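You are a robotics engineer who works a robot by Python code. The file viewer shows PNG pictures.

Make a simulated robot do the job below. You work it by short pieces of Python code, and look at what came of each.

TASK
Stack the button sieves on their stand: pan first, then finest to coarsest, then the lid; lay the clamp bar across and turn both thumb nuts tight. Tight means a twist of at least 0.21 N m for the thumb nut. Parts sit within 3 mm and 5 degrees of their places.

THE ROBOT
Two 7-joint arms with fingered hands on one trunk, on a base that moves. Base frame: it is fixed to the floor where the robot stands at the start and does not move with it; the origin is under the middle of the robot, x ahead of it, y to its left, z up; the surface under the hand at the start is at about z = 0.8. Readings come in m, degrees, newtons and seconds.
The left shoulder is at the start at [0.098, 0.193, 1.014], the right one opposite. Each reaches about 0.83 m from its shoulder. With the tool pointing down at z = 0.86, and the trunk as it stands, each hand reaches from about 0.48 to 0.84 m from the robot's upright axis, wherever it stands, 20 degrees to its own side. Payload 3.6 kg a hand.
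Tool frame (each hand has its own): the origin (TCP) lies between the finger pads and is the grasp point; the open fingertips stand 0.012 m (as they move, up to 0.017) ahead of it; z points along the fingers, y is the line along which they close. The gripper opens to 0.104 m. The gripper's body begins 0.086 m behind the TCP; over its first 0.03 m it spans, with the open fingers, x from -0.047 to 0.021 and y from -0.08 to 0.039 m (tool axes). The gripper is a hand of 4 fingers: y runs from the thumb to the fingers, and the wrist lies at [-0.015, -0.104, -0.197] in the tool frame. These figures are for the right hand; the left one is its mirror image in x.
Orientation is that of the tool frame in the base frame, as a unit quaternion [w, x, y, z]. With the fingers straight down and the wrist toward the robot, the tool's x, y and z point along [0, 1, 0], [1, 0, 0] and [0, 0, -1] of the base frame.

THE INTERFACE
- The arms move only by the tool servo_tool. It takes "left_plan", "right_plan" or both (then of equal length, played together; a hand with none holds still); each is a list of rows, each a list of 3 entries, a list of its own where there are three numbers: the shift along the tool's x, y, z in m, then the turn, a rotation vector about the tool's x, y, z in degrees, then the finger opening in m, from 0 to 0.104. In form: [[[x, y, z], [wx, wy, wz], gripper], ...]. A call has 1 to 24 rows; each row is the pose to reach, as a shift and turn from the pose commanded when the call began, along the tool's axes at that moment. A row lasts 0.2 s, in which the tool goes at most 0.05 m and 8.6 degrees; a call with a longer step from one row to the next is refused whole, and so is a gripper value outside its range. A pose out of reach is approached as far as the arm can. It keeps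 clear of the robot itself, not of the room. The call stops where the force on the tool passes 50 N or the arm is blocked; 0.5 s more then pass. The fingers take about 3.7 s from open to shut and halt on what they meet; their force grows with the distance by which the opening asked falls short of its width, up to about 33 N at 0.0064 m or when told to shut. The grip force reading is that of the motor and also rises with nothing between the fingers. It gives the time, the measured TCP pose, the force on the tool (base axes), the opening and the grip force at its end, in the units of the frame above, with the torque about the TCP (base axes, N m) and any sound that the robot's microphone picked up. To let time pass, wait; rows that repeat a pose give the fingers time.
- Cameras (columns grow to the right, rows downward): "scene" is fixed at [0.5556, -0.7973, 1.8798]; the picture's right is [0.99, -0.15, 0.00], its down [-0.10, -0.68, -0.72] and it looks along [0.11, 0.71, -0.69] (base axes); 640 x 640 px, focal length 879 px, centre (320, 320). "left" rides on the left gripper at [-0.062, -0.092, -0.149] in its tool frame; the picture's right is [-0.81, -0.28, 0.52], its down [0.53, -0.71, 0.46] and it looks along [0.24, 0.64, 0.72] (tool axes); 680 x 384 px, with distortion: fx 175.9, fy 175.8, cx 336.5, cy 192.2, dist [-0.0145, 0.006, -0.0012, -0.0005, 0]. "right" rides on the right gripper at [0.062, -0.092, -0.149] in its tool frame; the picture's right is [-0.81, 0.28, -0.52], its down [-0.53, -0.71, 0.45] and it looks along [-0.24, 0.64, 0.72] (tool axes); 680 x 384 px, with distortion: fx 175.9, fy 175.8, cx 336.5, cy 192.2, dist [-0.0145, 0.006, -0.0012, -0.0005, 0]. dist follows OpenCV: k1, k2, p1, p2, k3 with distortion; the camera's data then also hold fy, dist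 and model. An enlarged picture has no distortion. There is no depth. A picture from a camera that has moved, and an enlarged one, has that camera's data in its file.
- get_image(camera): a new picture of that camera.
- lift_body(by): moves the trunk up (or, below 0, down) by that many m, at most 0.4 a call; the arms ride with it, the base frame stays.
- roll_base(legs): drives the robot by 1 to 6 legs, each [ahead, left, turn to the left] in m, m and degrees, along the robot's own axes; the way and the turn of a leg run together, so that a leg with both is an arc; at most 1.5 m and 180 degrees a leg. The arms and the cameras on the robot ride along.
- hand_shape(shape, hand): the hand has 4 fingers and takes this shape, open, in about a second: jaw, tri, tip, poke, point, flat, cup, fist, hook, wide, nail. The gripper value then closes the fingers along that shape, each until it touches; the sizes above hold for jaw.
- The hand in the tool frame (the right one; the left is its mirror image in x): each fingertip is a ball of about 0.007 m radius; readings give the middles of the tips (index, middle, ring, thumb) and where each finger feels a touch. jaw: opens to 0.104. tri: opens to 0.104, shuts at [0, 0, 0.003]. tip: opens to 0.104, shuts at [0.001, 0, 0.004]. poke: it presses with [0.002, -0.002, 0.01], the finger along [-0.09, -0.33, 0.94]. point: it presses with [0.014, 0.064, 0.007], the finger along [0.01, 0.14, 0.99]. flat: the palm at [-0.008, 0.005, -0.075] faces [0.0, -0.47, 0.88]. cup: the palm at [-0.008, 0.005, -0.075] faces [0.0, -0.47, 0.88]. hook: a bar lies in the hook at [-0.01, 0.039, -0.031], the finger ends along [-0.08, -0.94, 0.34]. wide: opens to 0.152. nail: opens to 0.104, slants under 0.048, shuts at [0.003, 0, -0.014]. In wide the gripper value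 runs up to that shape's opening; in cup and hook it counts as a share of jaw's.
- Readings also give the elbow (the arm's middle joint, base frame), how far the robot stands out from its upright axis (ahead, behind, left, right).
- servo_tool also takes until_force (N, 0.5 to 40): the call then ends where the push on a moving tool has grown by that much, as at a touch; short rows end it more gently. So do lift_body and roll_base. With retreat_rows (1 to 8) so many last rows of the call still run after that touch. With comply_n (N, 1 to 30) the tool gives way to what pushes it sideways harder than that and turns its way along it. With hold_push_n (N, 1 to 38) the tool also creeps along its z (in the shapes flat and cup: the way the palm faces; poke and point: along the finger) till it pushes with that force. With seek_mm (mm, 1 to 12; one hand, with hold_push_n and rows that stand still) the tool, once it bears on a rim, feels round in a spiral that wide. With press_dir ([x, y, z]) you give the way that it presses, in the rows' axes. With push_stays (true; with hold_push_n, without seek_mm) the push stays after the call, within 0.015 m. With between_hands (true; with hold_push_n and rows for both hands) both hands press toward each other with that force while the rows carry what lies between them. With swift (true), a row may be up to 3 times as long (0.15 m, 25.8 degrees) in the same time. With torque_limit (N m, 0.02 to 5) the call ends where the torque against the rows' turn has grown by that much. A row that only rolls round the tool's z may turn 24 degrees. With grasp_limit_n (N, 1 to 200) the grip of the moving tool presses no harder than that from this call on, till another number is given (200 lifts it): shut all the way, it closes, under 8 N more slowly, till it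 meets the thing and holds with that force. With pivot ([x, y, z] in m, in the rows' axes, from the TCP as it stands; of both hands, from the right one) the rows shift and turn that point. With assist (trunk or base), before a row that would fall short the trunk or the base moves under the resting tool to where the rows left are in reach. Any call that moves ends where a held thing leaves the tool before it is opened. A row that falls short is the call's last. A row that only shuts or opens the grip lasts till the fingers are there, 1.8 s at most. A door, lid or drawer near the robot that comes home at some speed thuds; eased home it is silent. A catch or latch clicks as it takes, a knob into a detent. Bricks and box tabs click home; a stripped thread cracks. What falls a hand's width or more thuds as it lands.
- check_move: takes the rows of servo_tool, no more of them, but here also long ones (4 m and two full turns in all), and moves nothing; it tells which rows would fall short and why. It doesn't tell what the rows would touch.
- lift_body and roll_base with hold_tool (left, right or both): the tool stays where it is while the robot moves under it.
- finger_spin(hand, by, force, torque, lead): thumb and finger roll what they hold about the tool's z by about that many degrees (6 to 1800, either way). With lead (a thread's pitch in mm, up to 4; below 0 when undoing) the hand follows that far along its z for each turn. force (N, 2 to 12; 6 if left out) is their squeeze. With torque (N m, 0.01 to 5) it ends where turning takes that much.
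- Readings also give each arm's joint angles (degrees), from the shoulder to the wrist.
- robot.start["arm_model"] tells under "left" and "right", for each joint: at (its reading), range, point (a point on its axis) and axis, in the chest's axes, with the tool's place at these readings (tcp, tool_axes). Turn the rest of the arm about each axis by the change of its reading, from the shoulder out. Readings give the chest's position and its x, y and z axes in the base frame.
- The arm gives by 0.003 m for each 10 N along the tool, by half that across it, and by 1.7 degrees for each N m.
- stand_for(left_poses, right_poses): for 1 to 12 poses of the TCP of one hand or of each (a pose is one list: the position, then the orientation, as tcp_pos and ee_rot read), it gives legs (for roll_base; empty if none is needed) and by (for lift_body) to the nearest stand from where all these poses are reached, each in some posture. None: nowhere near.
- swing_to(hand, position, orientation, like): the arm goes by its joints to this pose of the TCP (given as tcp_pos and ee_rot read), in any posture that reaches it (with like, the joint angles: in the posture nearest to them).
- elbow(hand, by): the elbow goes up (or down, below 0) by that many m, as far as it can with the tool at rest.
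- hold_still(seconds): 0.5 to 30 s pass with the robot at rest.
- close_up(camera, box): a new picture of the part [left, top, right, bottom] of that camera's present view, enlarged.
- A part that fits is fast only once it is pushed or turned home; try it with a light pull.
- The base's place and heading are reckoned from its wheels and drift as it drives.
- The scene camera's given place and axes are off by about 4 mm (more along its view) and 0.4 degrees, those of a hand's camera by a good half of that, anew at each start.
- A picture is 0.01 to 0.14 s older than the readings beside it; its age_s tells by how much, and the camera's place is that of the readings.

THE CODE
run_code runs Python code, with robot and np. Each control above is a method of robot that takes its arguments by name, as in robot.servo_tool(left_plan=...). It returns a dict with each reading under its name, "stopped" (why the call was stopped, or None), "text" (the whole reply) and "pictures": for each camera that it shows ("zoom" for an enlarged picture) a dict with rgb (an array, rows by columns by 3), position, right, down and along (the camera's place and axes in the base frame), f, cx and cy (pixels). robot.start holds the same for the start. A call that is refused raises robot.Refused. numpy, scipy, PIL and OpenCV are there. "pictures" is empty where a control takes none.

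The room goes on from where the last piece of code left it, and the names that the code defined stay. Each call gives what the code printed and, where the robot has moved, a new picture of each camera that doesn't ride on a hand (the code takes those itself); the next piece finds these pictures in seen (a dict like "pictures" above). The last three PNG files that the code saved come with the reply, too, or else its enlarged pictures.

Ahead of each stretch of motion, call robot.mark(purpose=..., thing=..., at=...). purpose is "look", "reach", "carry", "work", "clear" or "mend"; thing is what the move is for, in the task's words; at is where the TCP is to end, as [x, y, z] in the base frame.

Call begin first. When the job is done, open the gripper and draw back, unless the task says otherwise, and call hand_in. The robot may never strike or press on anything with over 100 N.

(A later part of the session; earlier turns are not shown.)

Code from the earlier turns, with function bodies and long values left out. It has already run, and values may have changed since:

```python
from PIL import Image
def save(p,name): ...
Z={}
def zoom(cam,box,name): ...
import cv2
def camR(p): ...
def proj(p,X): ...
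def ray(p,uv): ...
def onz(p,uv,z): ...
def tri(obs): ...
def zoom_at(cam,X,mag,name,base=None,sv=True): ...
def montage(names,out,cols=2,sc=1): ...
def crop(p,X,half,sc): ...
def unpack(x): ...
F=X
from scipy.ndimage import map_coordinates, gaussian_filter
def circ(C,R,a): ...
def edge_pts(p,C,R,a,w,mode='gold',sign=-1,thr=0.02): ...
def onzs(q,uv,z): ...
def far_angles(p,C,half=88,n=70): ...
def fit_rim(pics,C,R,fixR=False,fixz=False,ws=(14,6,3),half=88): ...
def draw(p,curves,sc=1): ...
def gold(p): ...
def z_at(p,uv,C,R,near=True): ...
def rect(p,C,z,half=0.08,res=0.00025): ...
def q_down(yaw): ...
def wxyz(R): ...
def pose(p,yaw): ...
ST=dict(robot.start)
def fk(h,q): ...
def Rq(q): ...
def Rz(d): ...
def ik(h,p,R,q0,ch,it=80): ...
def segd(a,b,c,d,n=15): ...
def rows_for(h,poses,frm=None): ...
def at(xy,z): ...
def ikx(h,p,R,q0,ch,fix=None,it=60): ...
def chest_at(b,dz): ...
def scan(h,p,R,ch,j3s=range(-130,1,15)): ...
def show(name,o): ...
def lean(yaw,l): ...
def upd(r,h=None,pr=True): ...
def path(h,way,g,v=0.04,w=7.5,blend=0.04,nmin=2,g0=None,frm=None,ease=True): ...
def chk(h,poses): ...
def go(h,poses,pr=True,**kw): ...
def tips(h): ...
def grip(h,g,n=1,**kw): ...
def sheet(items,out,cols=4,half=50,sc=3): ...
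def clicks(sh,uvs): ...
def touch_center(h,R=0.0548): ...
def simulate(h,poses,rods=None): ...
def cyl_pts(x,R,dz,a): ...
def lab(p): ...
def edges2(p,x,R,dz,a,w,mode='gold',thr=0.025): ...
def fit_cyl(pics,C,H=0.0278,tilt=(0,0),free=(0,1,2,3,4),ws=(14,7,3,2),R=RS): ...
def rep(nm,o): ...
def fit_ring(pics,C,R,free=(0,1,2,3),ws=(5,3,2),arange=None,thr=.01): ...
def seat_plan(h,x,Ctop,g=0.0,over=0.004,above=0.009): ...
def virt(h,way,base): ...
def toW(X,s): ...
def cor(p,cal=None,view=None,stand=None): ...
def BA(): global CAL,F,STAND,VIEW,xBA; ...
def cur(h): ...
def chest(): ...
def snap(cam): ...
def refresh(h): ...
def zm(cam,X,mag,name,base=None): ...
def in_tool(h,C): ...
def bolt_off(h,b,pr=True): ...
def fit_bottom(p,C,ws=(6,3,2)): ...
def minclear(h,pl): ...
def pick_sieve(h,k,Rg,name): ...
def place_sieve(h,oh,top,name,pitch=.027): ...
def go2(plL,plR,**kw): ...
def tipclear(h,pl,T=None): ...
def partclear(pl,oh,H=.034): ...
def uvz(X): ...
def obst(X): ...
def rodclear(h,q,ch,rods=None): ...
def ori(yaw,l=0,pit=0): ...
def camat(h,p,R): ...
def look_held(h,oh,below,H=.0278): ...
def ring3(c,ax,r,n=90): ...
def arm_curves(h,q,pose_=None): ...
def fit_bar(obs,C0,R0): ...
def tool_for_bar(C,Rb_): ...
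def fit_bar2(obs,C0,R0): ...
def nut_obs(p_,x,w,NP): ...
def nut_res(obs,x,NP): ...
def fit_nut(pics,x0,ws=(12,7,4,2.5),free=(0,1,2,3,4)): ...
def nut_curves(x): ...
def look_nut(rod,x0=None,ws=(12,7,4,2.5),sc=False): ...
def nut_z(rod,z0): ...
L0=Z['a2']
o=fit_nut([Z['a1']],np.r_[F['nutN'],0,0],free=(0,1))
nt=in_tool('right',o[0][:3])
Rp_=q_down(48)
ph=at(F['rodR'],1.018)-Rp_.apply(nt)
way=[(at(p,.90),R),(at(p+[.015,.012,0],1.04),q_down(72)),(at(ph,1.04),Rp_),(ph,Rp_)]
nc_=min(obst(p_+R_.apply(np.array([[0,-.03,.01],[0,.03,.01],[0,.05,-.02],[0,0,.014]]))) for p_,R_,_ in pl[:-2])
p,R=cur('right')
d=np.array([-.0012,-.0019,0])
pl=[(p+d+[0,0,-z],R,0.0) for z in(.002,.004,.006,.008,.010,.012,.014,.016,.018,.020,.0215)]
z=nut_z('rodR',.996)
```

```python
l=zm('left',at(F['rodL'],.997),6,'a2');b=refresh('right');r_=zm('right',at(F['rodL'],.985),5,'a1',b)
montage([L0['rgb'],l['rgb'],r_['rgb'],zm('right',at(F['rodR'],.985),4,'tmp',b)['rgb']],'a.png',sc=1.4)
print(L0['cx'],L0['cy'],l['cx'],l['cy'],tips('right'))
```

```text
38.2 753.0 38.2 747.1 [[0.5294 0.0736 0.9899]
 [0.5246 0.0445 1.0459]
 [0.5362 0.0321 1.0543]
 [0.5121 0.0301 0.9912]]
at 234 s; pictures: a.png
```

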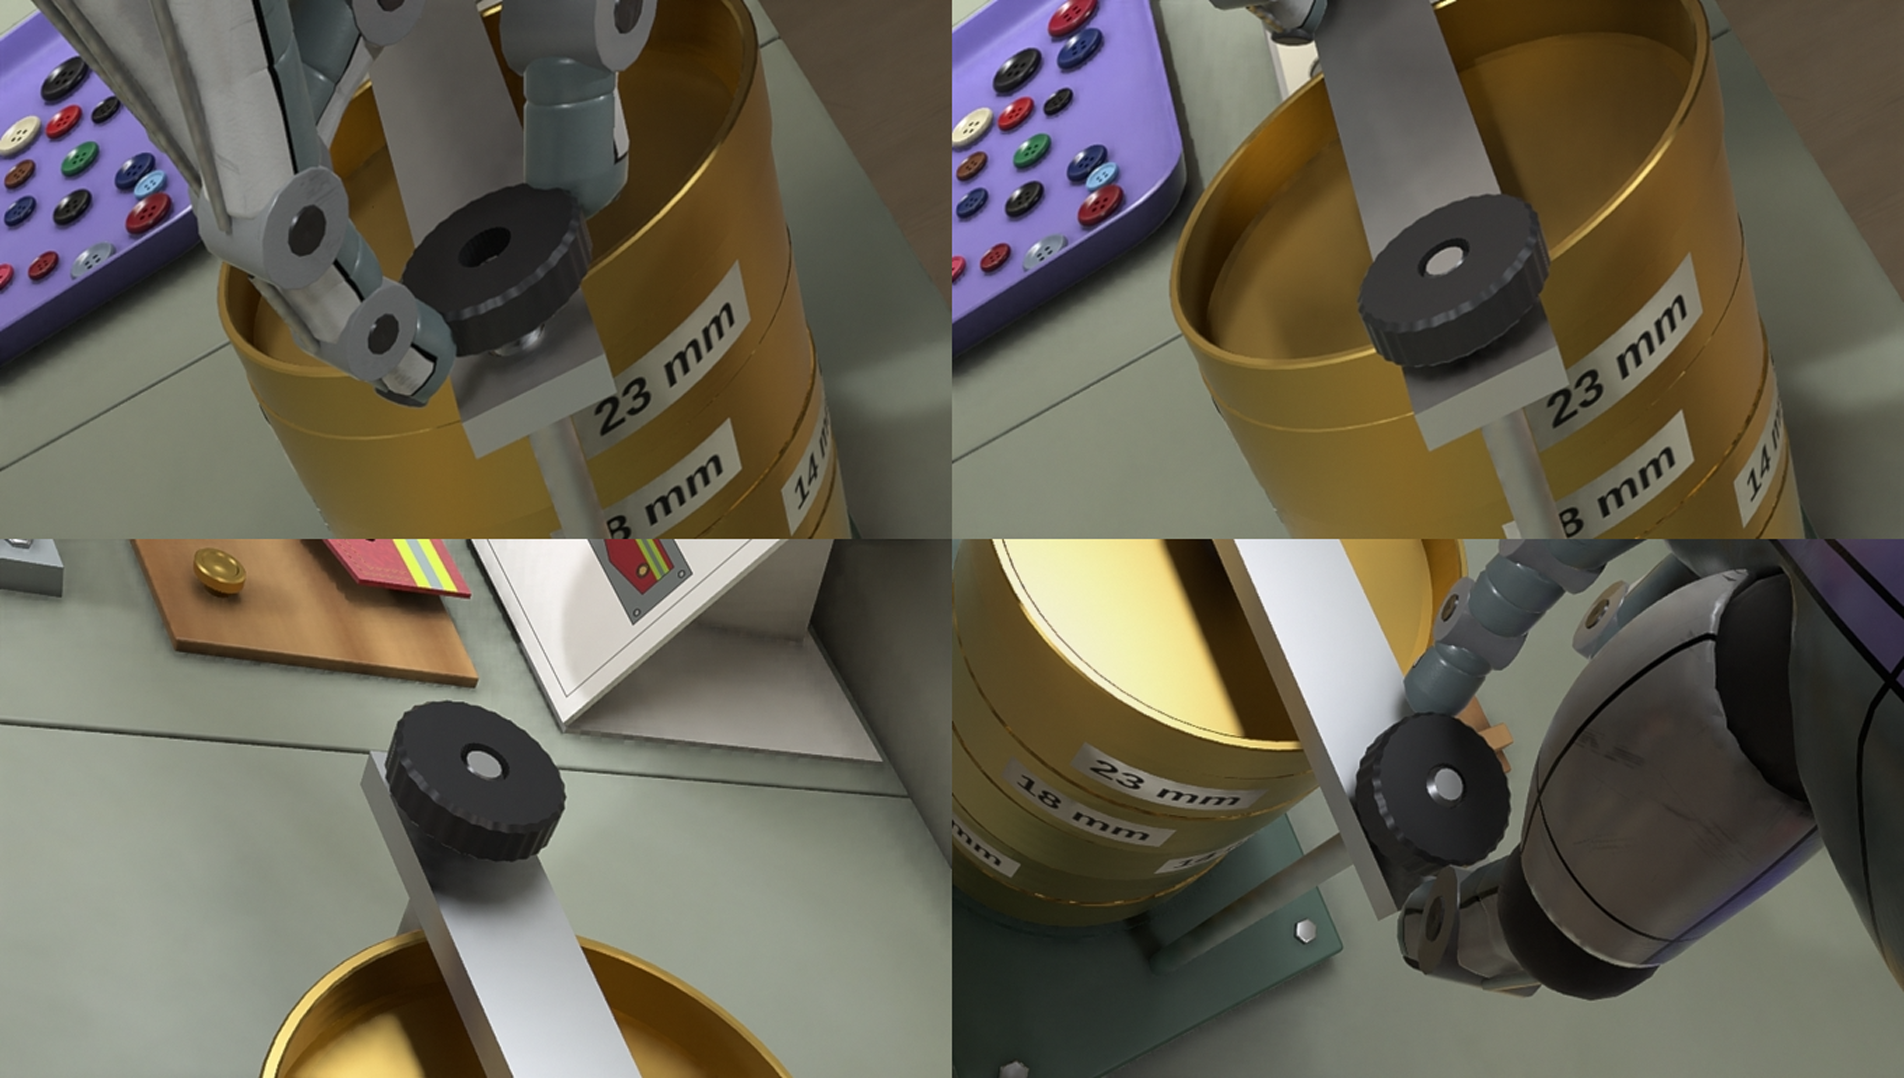

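```python
upd(robot.finger_spin(hand='right',by=400,force=9,torque=0.3,lead=0.3),'right')
z=nut_z('rodR',.9945)
xs=look_nut('rodR',np.r_[F['rodR'][:2],z,0,0],ws=(7,4,2.5))
l=zm('left',at(F['rodL'],.997),6,'tmp');montage([L0['rgb'],l['rgb']],'b.png',sc=1.2);print(l['cx'],l['cy'])
```

```text
t: 274.9
right_tcp_pos: [0.5135, 0.0653, 0.9942]
right_ee_rot: [-0.006, 0.537, 0.844, 0.0]
right_contact_force: [-0.6, -0.7, 0.5]
right_mean force: [0.38, 1.73, -0.32]
right_torque: [0.02, -0.01, -0.01]
right_finger_gap: 0.0359
right_grip_force: 0.1
right_shape: tip
right_fingertips: [[-0.0004, 0.0256, 0.0042], [-0.0091, -0.004, -0.0472], [-0.0258, -0.007, -0.0547], [0.0003, -0.0268, 0.0023]]
right_joint angles: [136.4, 33.1, -58.3, 128.8, 81.0, -113.7, 85.1]
right_elbow: [0.5602, -0.2193, 1.068]
robot x, y, heading: [0.0897, -0.0372, 22.2]
chest position: [0.1675, -0.0083, 1.0243]
fingers rolled: 400.0
strokes: 9
nut (left cam) [0.519  0.0524 0.9941] tilt [0. 0.] (0.62, [47, 70, 68], 132)
['right'] [0.5191 0.0519 0.995 ] tilt [2.   0.75] (0.55, [37, 22, 34], 74)
['left'] [0.5194 0.0497 0.993 ] tilt [-1.74 -0.26] (0.23, [54, 70, 66], 165)
['right', 'left'] [0.5192 0.0517 0.9938] tilt [-1.46 -0.16] (0.31, [27, 13, 25, 54, 70, 63], 195)
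rod [0.5193 0.0524 0.9956] tcp [0.516  0.0636 0.9946] nut in tool [-0.0119 -0.002  -0.0006]
38.2 753.0
at 275 s; pictures: scene, a.png, b.png
```

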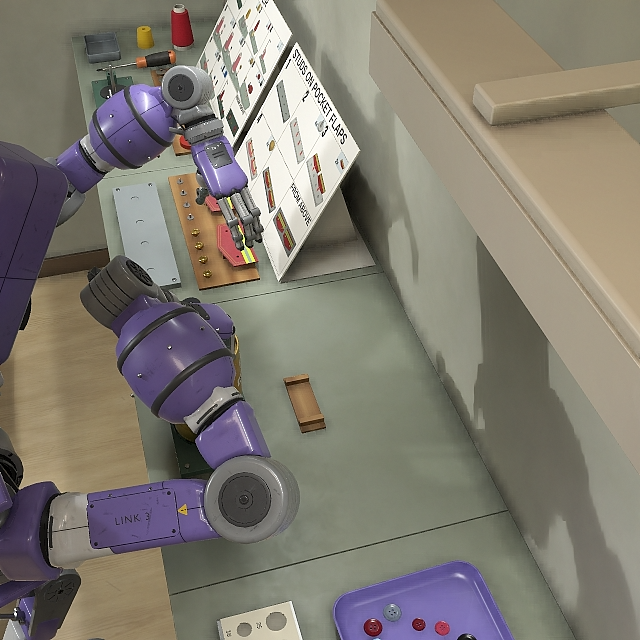

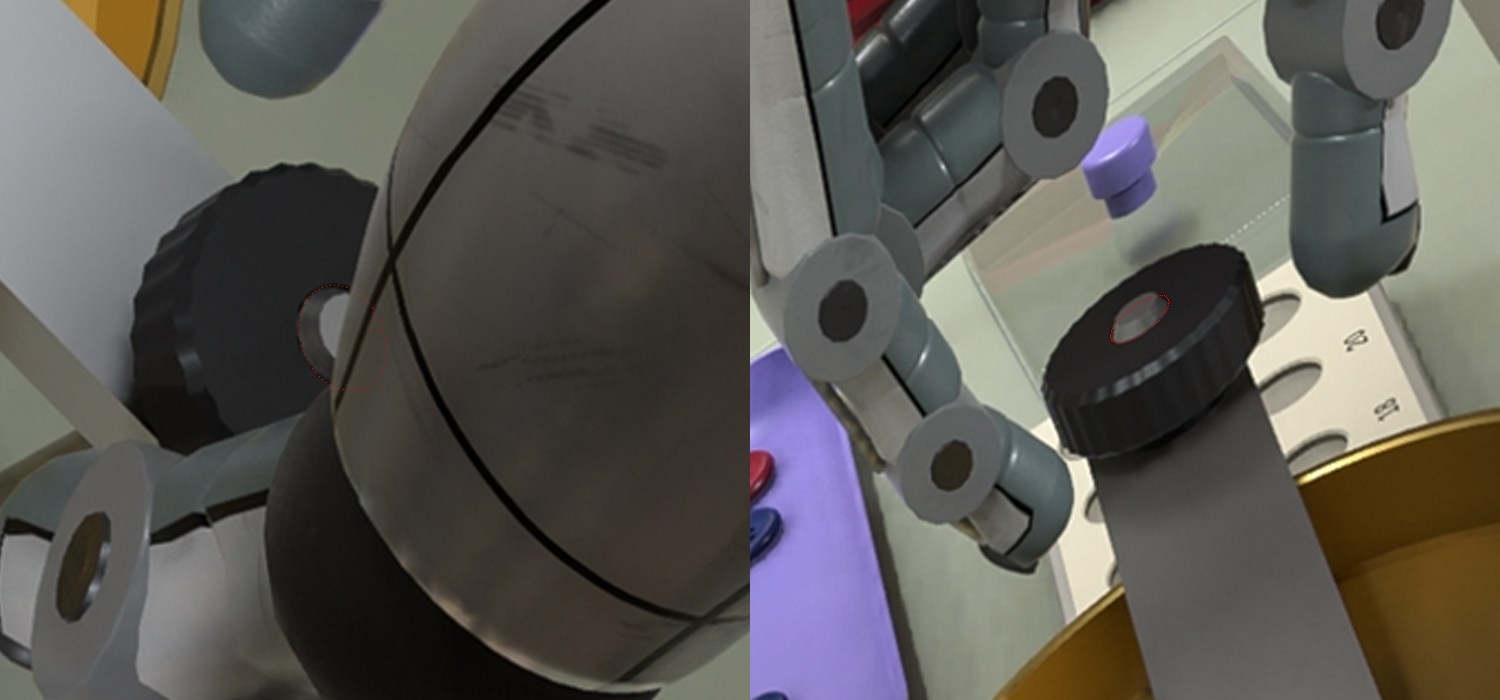

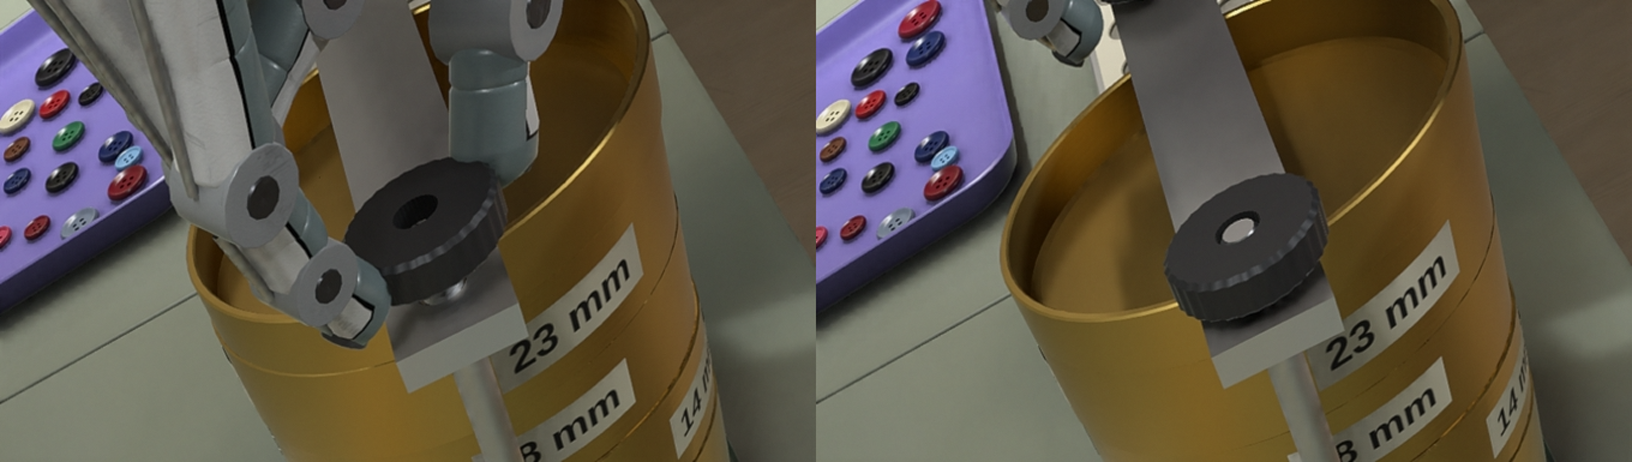

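```python
print(ST['text'][-400:],ST['stopped'])
NT=np.array([.0011,-.0007,0.0002])
b=refresh('right');Rt=q_down(66);tg=at(F['rodR'],.9941)-Rt.apply(NT)
pl=path('right',[(tg,Rt)],.042,w=7.5)
if chk('right',pl+[(tg,q_down(25),.042)]):
    robot.mark(purpose='mend',thing='thumb nut',at=tg.tolist())
    go('right',pl)
    b=refresh('right');o=fit_nut([zm('right',F['rodR'],6,'a1',b)],np.r_[F['rodR'][:2],.9941,0,0],free=(0,1));rep('nut',o);it=in_tool('right',o[0][:3]);print(it,it-NT)
    montage([draw(Z['a1'],nut_curves(o[0])[:2]),zm('left',at(F['rodR'],.997),6,'a2')['rgb']],'a.png',sc=1.3)
```

```text
right_joint angles: [136.4, 33.1, -58.3, 128.8, 81.0, -113.7, 85.1]
right_elbow: [0.5602, -0.2193, 1.068]
trunk travel left (down, up): [-0.24, 0.296]
robot x, y, heading: [0.0897, -0.0372, 22.2]
stands out: [0.647, 0.293, 0.448, 0.415]
chest position: [0.1675, -0.0083, 1.0243]
chest axes: [[0.7371, 0.298, -0.6065], [-0.3748, 0.9271, 0.0], [0.5623, 0.2273, 0.7951]]
fingers rolled: 400.0
strokes: 9 None
9 rows: every row is in reach
right fingertips at the last pose, as now bent (base frame): [[0.542, 0.066, 0.99], [0.518, 0.044, 1.041], [0.522, 0.029, 1.049], [0.495, 0.043, 0.991]]
t: 276.8
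right_tcp_pos: [0.5185, 0.0555, 0.995]
right_ee_rot: [0.001, 0.203, 0.979, 0.001]
right_contact_force: [-0.5, 0.4, -0.7]
right_torque: [0.01, 0.04, -0.01]
right_finger_gap: 0.0402
right_grip_force: 0.0
right_shape: tip
right_fingertips: [[0.0, 0.0283, 0.0029], [-0.0091, -0.004, -0.0472], [-0.0258, -0.007, -0.0547], [0.0, -0.0292, 0.0033]]
right_joint angles: [130.6, 46.4, -54.3, 126.3, 92.4, -89.3, 36.9]
right_elbow: [0.5491, -0.2893, 1.0434]
right joints allow a turn about the tool's z of: [110.0, -160.0]
robot x, y, heading: [0.0897, -0.0372, 22.2]
chest position: [0.1677, -0.0082, 1.024]
nut [0.5206 0.0519 0.9941] tilt [0. 0.] (0.71, [43, 60, 56], 108)
[ 0.0002 -0.0024 -0.0005] [-0.0009 -0.0017 -0.0007]
at 277 s; pictures: scene, a.png
```

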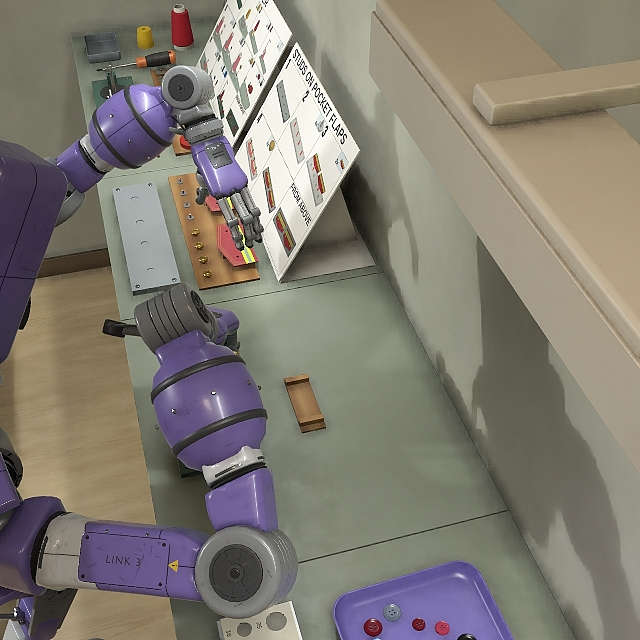

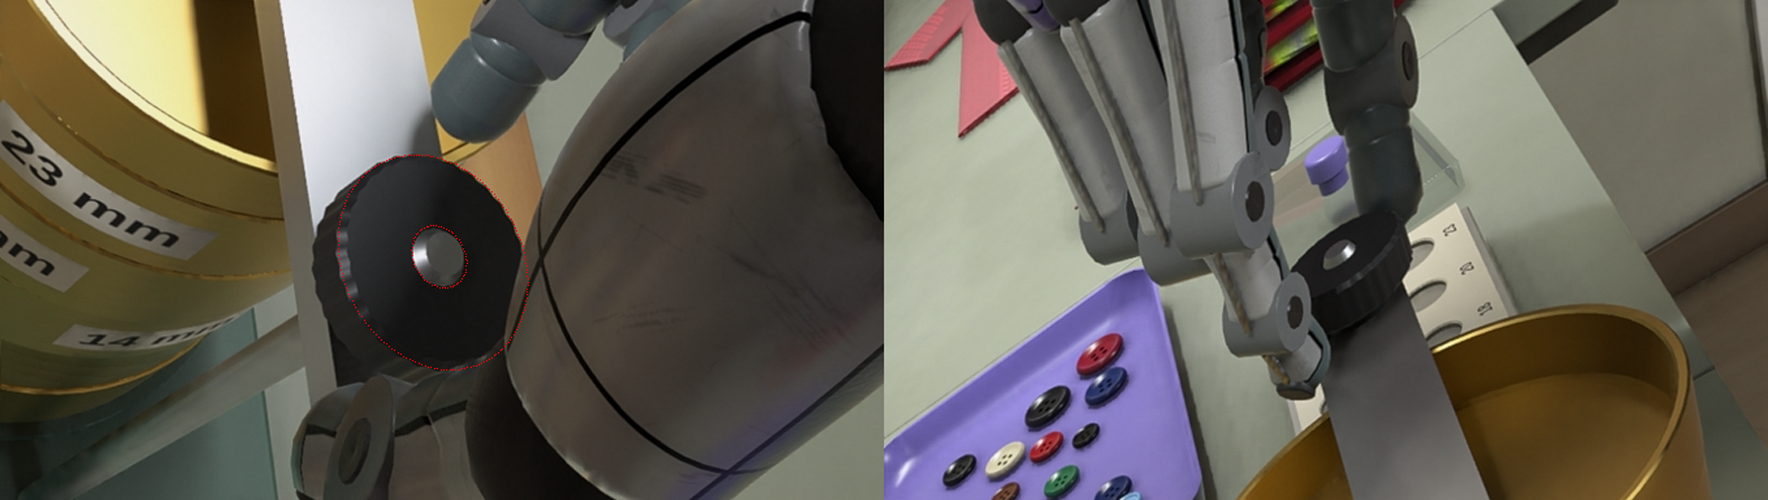

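```python
robot.mark(purpose='work',thing='thumb nut',at=at(F['rodR'],.994).tolist())
upd(robot.servo_tool(right_plan=[[[-.001,-.0011,0],[0,0,0],.036],[[-.001,-.0011,0],[0,0,0],0.0]],grasp_limit_n=26),'right')
def nut_pics(rod,out='a.png'):
    b=refresh('right');ps=[zm('right',at(F[rod],.99),6,'a1',b),zm('left',at(F[rod],.997),6,'a2')];montage([q['rgb'] for q in ps],out,sc=1.3);return ps
K0=nut_pics('rodR')
```

```text
t: 278.7
right_tcp_pos: [0.5204, 0.0558, 0.9948]
right_ee_rot: [0.001, 0.207, 0.978, 0.002]
right_contact_force: [1.7, 1.0, 0.6]
right_torque: [0.02, 0.0, -0.05]
right_finger_gap: 0.0223
right_grip_force: 25.5
right_shape: tip
right_fingertips: [[0.001, 0.0174, 0.0033], [-0.0085, -0.0041, -0.0532], [-0.0245, -0.0072, -0.0608], [0.0005, -0.0216, 0.0012]]
right_touch: [[0.0019, 0.0136, 0.0042], -, -, [0.0004, -0.0164, 0.0012]]
right_joint angles: [130.5, 46.7, -54.2, 126.3, 92.3, -89.3, 36.8]
right_elbow: [0.5466, -0.2905, 1.0439]
right joints allow a turn about the tool's z of: [110.0, -160.0]
robot x, y, heading: [0.0897, -0.0372, 22.2]
chest position: [0.1678, -0.008, 1.0239]
at 279 s; pictures: scene, a.png
```

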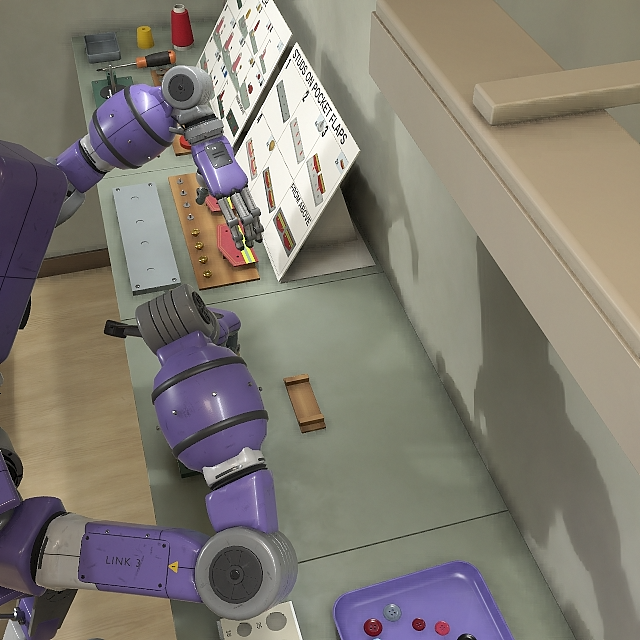

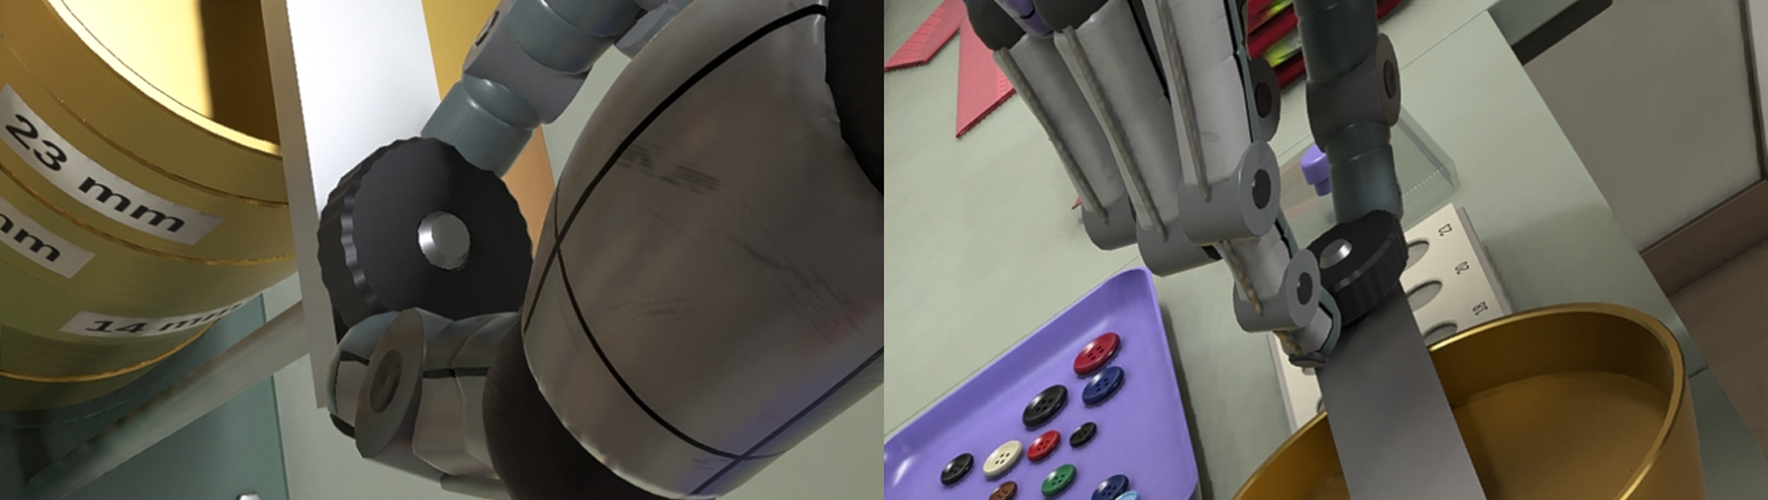

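```python
def twist(n,step,tl,piv):
    p,R=cur('right');y0=np.degrees(np.arctan2(*R.apply([0,1,0])[1::-1]))
    r=upd(robot.servo_tool(right_plan=[[[0,0,min(.0006,.0002*(i+1))],[0,0,step*(i+1)],0.0] for i in range(n)],torque_limit=tl,pivot=piv),'right')
    p,R=cur('right');print('turned',y0-np.degrees(np.arctan2(*R.apply([0,1,0])[1::-1])));return r
twist(14,3,0.30,[0.0005,-.0014,0])
K1=nut_pics('rodR')
```

```text
t: 283.5
right_tcp_pos: [0.5207, 0.0529, 0.9952]
right_ee_rot: [0.001, 0.538, 0.843, 0.004]
right_contact_force: [0.4, 0.3, 1.0]
right_torque: [0.01, -0.02, 0.18]
right_finger_gap: 0.0204
right_grip_force: 26.5
right_shape: tip
right_fingertips: [[0.001, 0.0174, 0.0033], [-0.0077, -0.002, -0.0587], [-0.025, -0.004, -0.0659], [0.0001, -0.0202, 0.0019]]
right_touch: [[0.0012, 0.0138, 0.0042], -, -, [0.0006, -0.0158, 0.0022]]
right_joint angles: [146.8, 40.2, -70.2, 130.7, 84.7, -103.0, 85.2]
right_elbow: [0.5406, -0.2591, 1.1103]
right joints allow a turn about the tool's z of: [70.0, -210.0]
robot x, y, heading: [0.0897, -0.0372, 22.2]
chest position: [0.1688, -0.0085, 1.0262]
turned 41.32092904027691
at 284 s; pictures: scene, a.png
```

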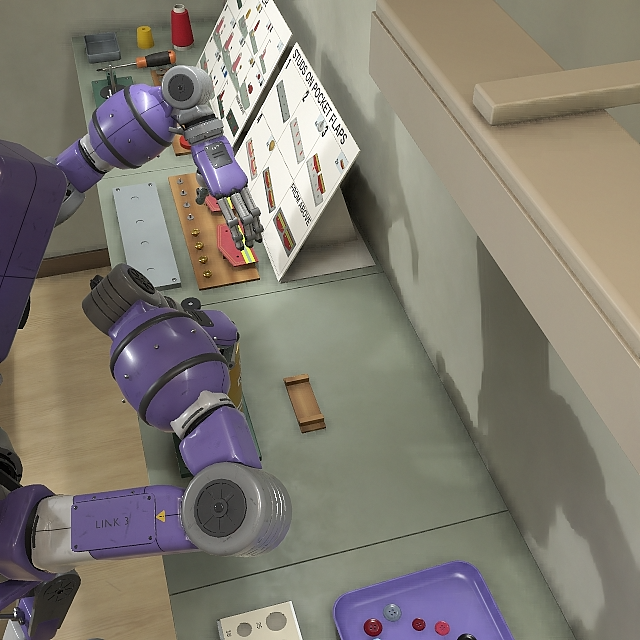

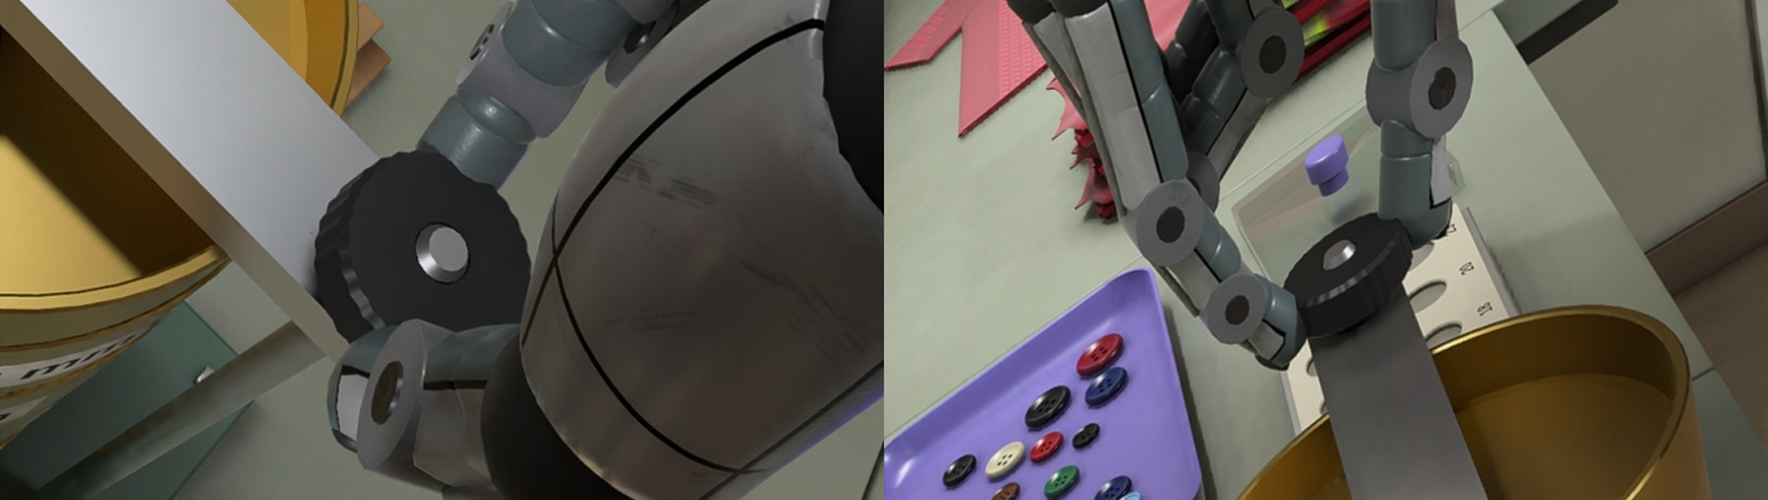

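```python
def knurl(p_,rod,z):
    o=fit_nut([p_],np.r_[F[rod][:2],z,0,0],free=(0,1,2),ws=(7,4,2.5));x=o[0];q=cor(p_)
    a=np.radians(np.arange(0,360,.5));im=np.asarray(p_['rgb']).astype(float).mean(2)
    rows=[]
    for r_,dz in[(r_,-.0008) for r_ in np.linspace(.012,.0165,60)]:
        uv=proj(q,cyl_pts(x,r_,dz,a))-.5;rows.append(map_coordinates(im,[uv[:,1],uv[:,0]],order=3))
    return np.clip(np.array(rows)*2.2,0,255).astype(np.uint8)
ims=[knurl(K[i],'rodR',.994) for i in(0,1) for K in(K0,K1)]
Image.fromarray(cv2.resize(np.concatenate(ims),None,fx=2,fy=2,interpolation=cv2.INTER_CUBIC)).save('a.png')
```

```text
at 284 s; pictures: a.png
```

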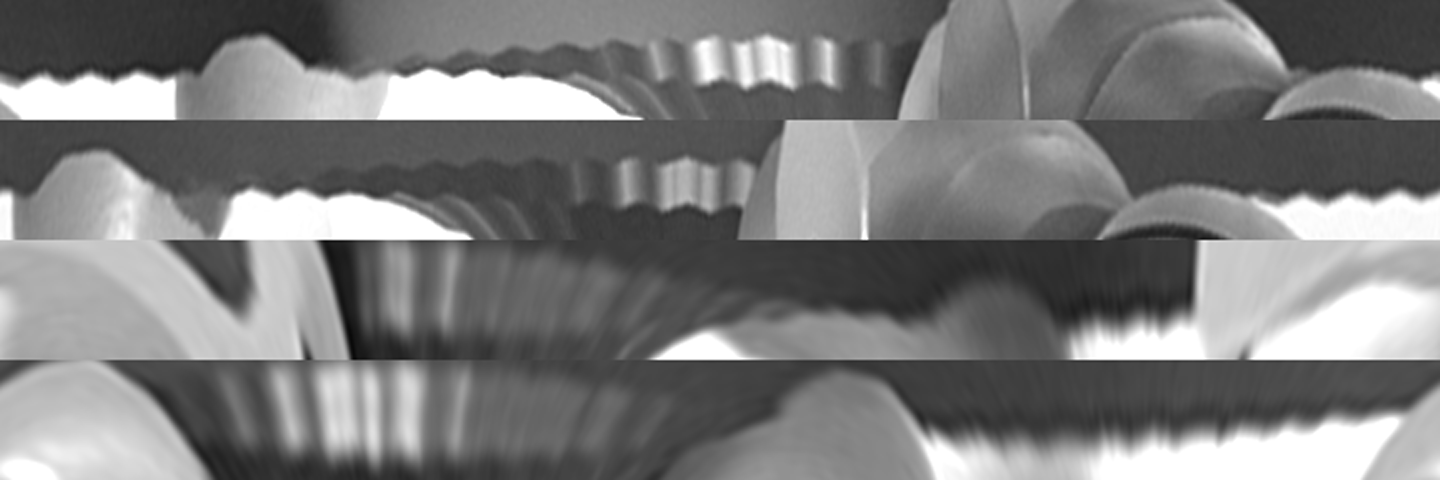

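```python
def depth(p_,rod,z):
    o=fit_nut([p_],np.r_[F[rod][:2],z,0,0],free=(0,1,2),ws=(7,4,2.5));x=o[0]
    d=x[:2]-p_['position'][:2];a0=np.arctan2(d[1],d[0])
    t,e,n_=fit_ring([p_],x[:3]+[0,0,.9956-z],.0028,free=(0,1,3),ws=(3,2,1.5),thr=.012)
    h_,e2,n2=fit_ring([p_],x[:3],.0040,free=(0,1),ws=(2.5,1.5),thr=.03,arange=lambda _:a0+np.pi+np.radians(np.linspace(-80,80,60)))
    u=d/np.linalg.norm(d);k=(cor(p_)['position'][2]-x[2])/np.linalg.norm(d)
    return round(1000*((t[2]-x[2])+(t[:2]-x[:2])@u*k),3),round(1000*((t[2]-x[2])+(t[:2]-h_[:2])@u*k),3),round(t[3]*1000,2),e,e2,x
ims=[]
for K in(K0,K1):
    o=depth(K[0],'rodR',.994);print(o);ims.append(crop(cor(K[0]),o[-1][:3],30,10)[0])
for K in(K0,K1):
    print(K[1]['cx'],K[1]['cy']);ims.append(np.clip(crop(cor(K[1]),F['rodR']-[0,0,.004],60,5)[0]*1.8,0,255).astype(np.uint8))
montage(ims,'a.png')
```

```text
(np.float64(1.589), np.float64(1.788), np.float64(3.02), 0.23, 0.18, array([0.5186, 0.0524, 0.9929, 0.    , 0.    ]))
(np.float64(1.572), np.float64(1.737), np.float64(3.03), 0.03, 0.04, array([0.5188, 0.0524, 0.9927, 0.    , 0.    ]))
115.5 1009.2
117.5 1012.4
at 284 s; pictures: a.png
```

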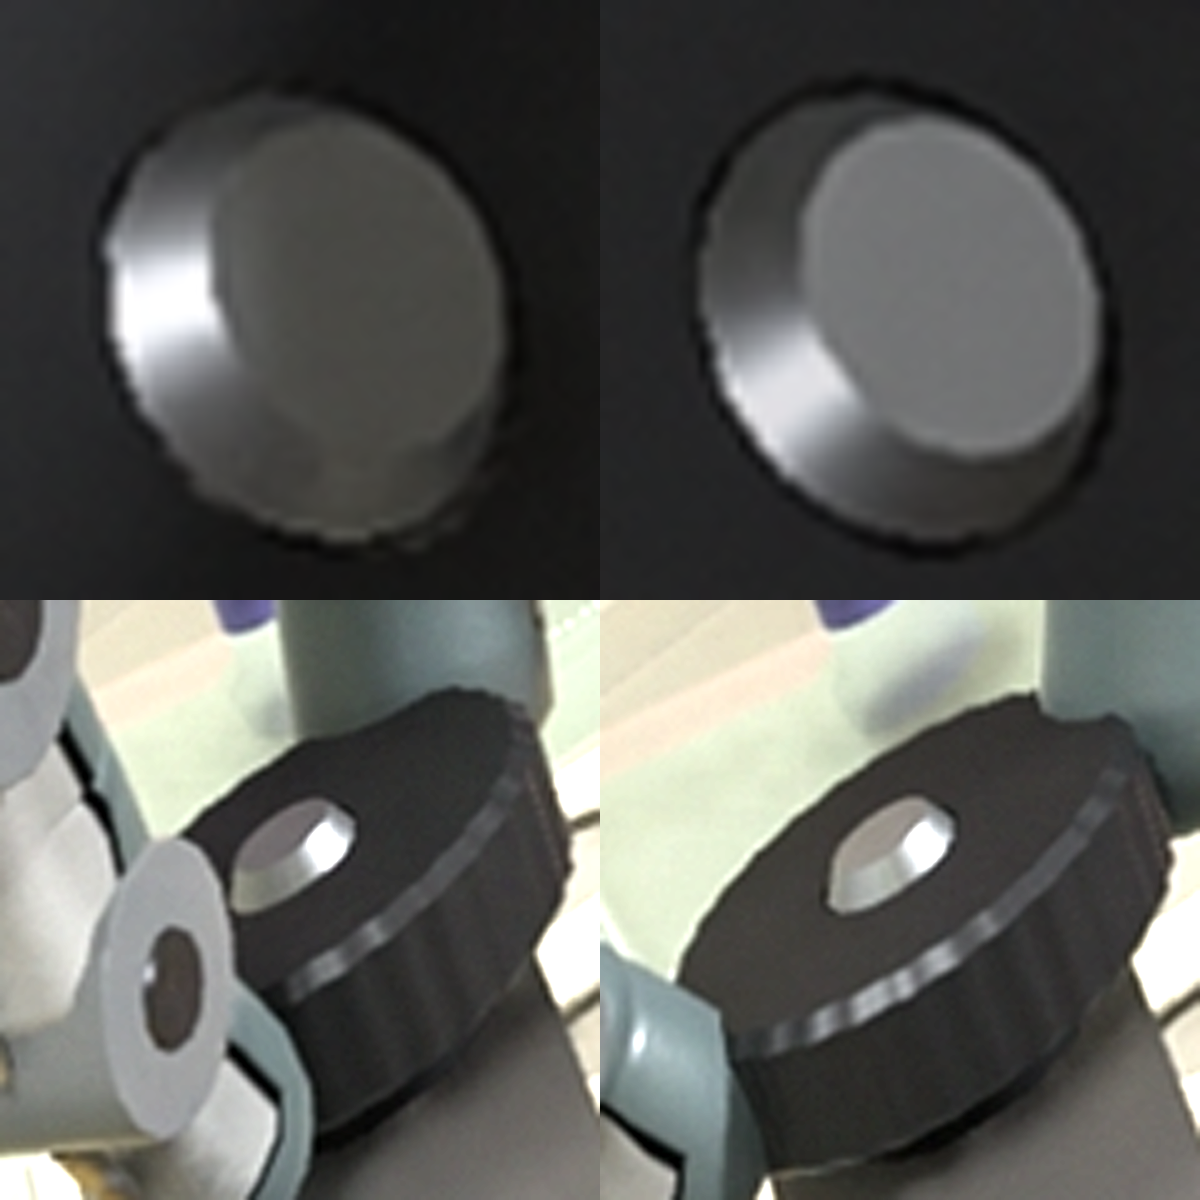

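```python
upd(robot.servo_tool(right_plan=[[[0,0,0],[0,0,0],0.0]]+[[[0,0,.0002*(i+1)],[0,0,1.9*(i+1)],0.0] for i in range(3)],grasp_limit_n=200,torque_limit=.16,pivot=[0.0005,-.001,0]),'right')
K2=nut_pics('rodR','b.png')
ims=[knurl(K[i],'rodR',.994) for i in(0,1) for K in(K1,K2)]
Image.fromarray(cv2.resize(np.concatenate(ims),None,fx=2,fy=2,interpolation=cv2.INTER_CUBIC)).save('a.png');print(depth(K2[0],'rodR',.994))
```

```text
t: 284.6
right_tcp_pos: [0.5204, 0.0526, 0.9952]
right_ee_rot: [0.001, 0.58, 0.815, 0.005]
right_contact_force: [0.3, -0.3, 1.1]
right_torque: [0.01, -0.04, 0.19]
right_finger_gap: 0.0202
right_grip_force: 32.8
right_shape: tip
right_fingertips: [[0.0003, 0.0172, 0.0042], [-0.0077, -0.002, -0.0587], [-0.025, -0.004, -0.0659], [0.0016, -0.0203, 0.0026]]
right_touch: [[-0.0004, 0.0143, 0.0044], -, -, [0.0003, -0.0156, 0.0026]]
right_joint angles: [147.8, 38.4, -71.3, 130.3, 84.9, -106.1, 91.5]
right_elbow: [0.5452, -0.2471, 1.1122]
right joints allow a turn about the tool's z of: [70.0, -210.0]
robot x, y, heading: [0.0897, -0.0372, 22.2]
chest position: [0.1688, -0.0084, 1.0261]
(np.float64(1.574), np.float64(1.758), np.float64(3.03), 0.03, 0.13, array([0.52  , 0.052 , 0.9934, 0.    , 0.    ]))
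at 285 s; pictures: scene, b.png, a.png
```

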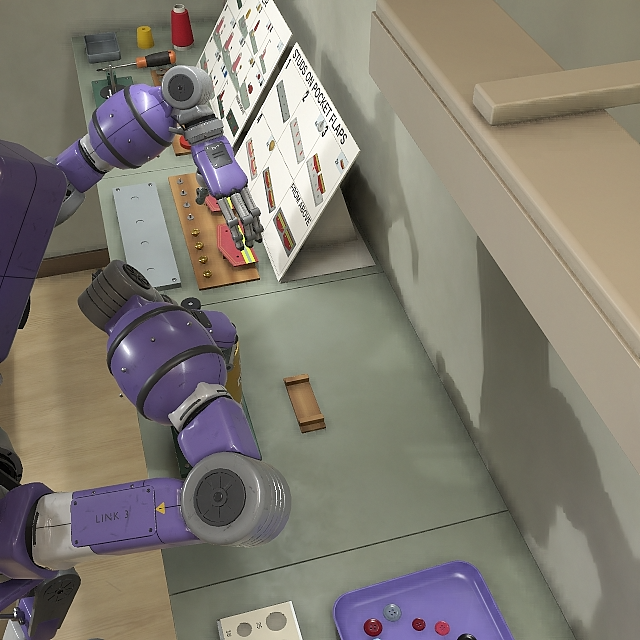

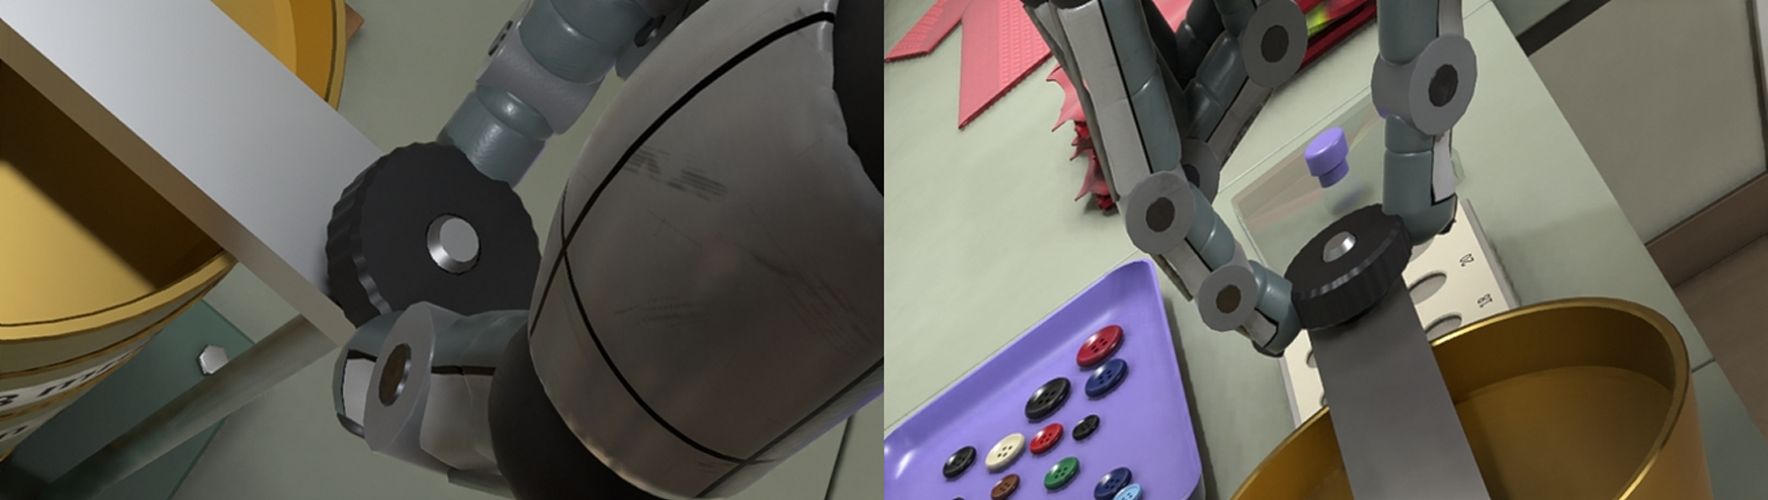

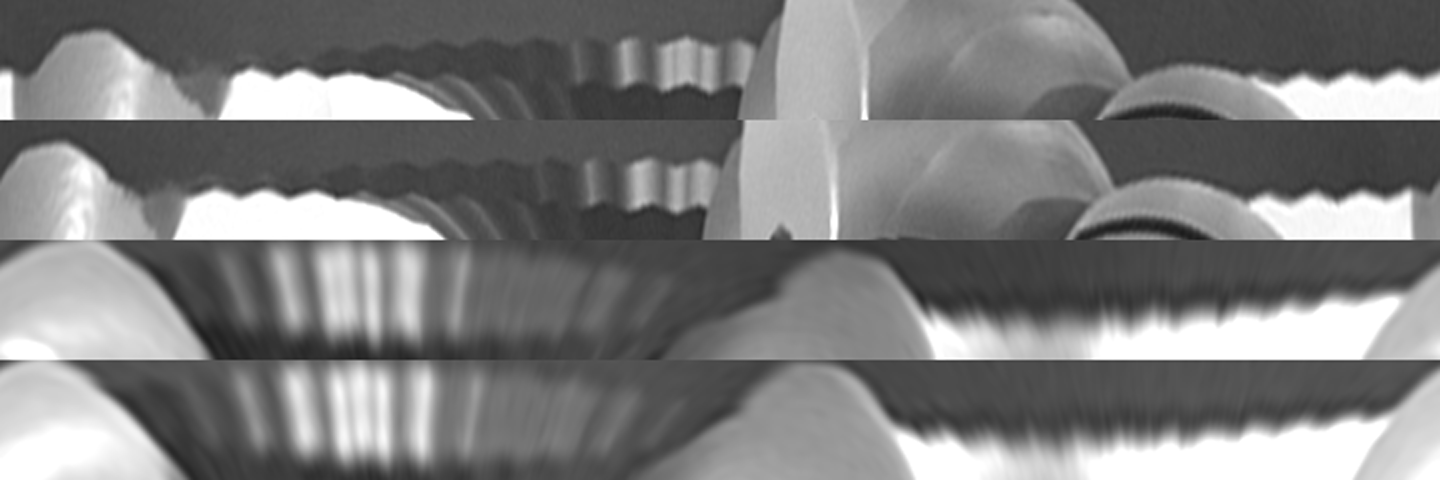

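```python
print(robot.check_move(right_plan=[[[0,0,0],[0,0,3*(i+1)],0.0] for i in range(9)])['text'])
def twist(n,step,tl,piv,dz=0.0):
    p,R=cur('right');y0=np.degrees(np.arctan2(*R.apply([0,1,0])[1::-1]))
    r=upd(robot.servo_tool(right_plan=[[[0,0,dz*min(1,(i+1)/3)],[0,0,step*(i+1)],0.0] for i in range(n)],torque_limit=tl,pivot=piv),'right')
    p,R=cur('right');print('turned',y0-np.degrees(np.arctan2(*R.apply([0,1,0])[1::-1])));return r
twist(9,3,0.11,[0.0005,-.001,0])
K3=nut_pics('rodR','b.png')
ims=[knurl(K[i],'rodR',.994) for i in(0,1) for K in(K2,K3)]
Image.fromarray(cv2.resize(np.concatenate(ims),None,fx=2,fy=2,interpolation=cv2.INTER_CUBIC)).save('a.png');print(depth(K3[0],'rodR',.994))
```

```text
every row is in reach
right fingertips at the last pose, as now bent (base frame): [[0.536, 0.049, 0.989], [0.516, 0.044, 1.052], [0.511, 0.028, 1.059], [0.5, 0.057, 0.991]]
t: 286.7
right_tcp_pos: [0.5187, 0.0517, 0.9933]
right_ee_rot: [0.001, 0.754, 0.657, 0.003]
right_contact_force: [-0.8, 1.7, 0.0]
right_torque: [-0.01, 0.04, 0.21]
right_finger_gap: 0.0202
right_grip_force: 32.9
right_shape: tip
right_fingertips: [[0.0003, 0.0172, 0.0042], [-0.0077, -0.002, -0.0587], [-0.025, -0.004, -0.0659], [0.0012, -0.02, 0.0022]]
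right_touch: [[0.0, 0.0145, 0.004], -, -, [0.0011, -0.015, 0.0026]]
right_joint angles: [158.9, 30.3, -84.2, 124.6, 92.8, -112.2, 119.3]
right_elbow: [0.5285, -0.2158, 1.1668]
right joints allow a turn about the tool's z of: [40.0, -240.0]
robot x, y, heading: [0.0897, -0.0372, 22.2]
chest position: [0.1689, -0.0082, 1.026]
turned 27.07972999424679
(np.float64(1.709), np.float64(1.416), np.float64(2.95), 0.09, 0.27, array([0.5173, 0.0546, 0.9969, 0.    , 0.    ]))
at 287 s; pictures: scene, b.png, a.png
```

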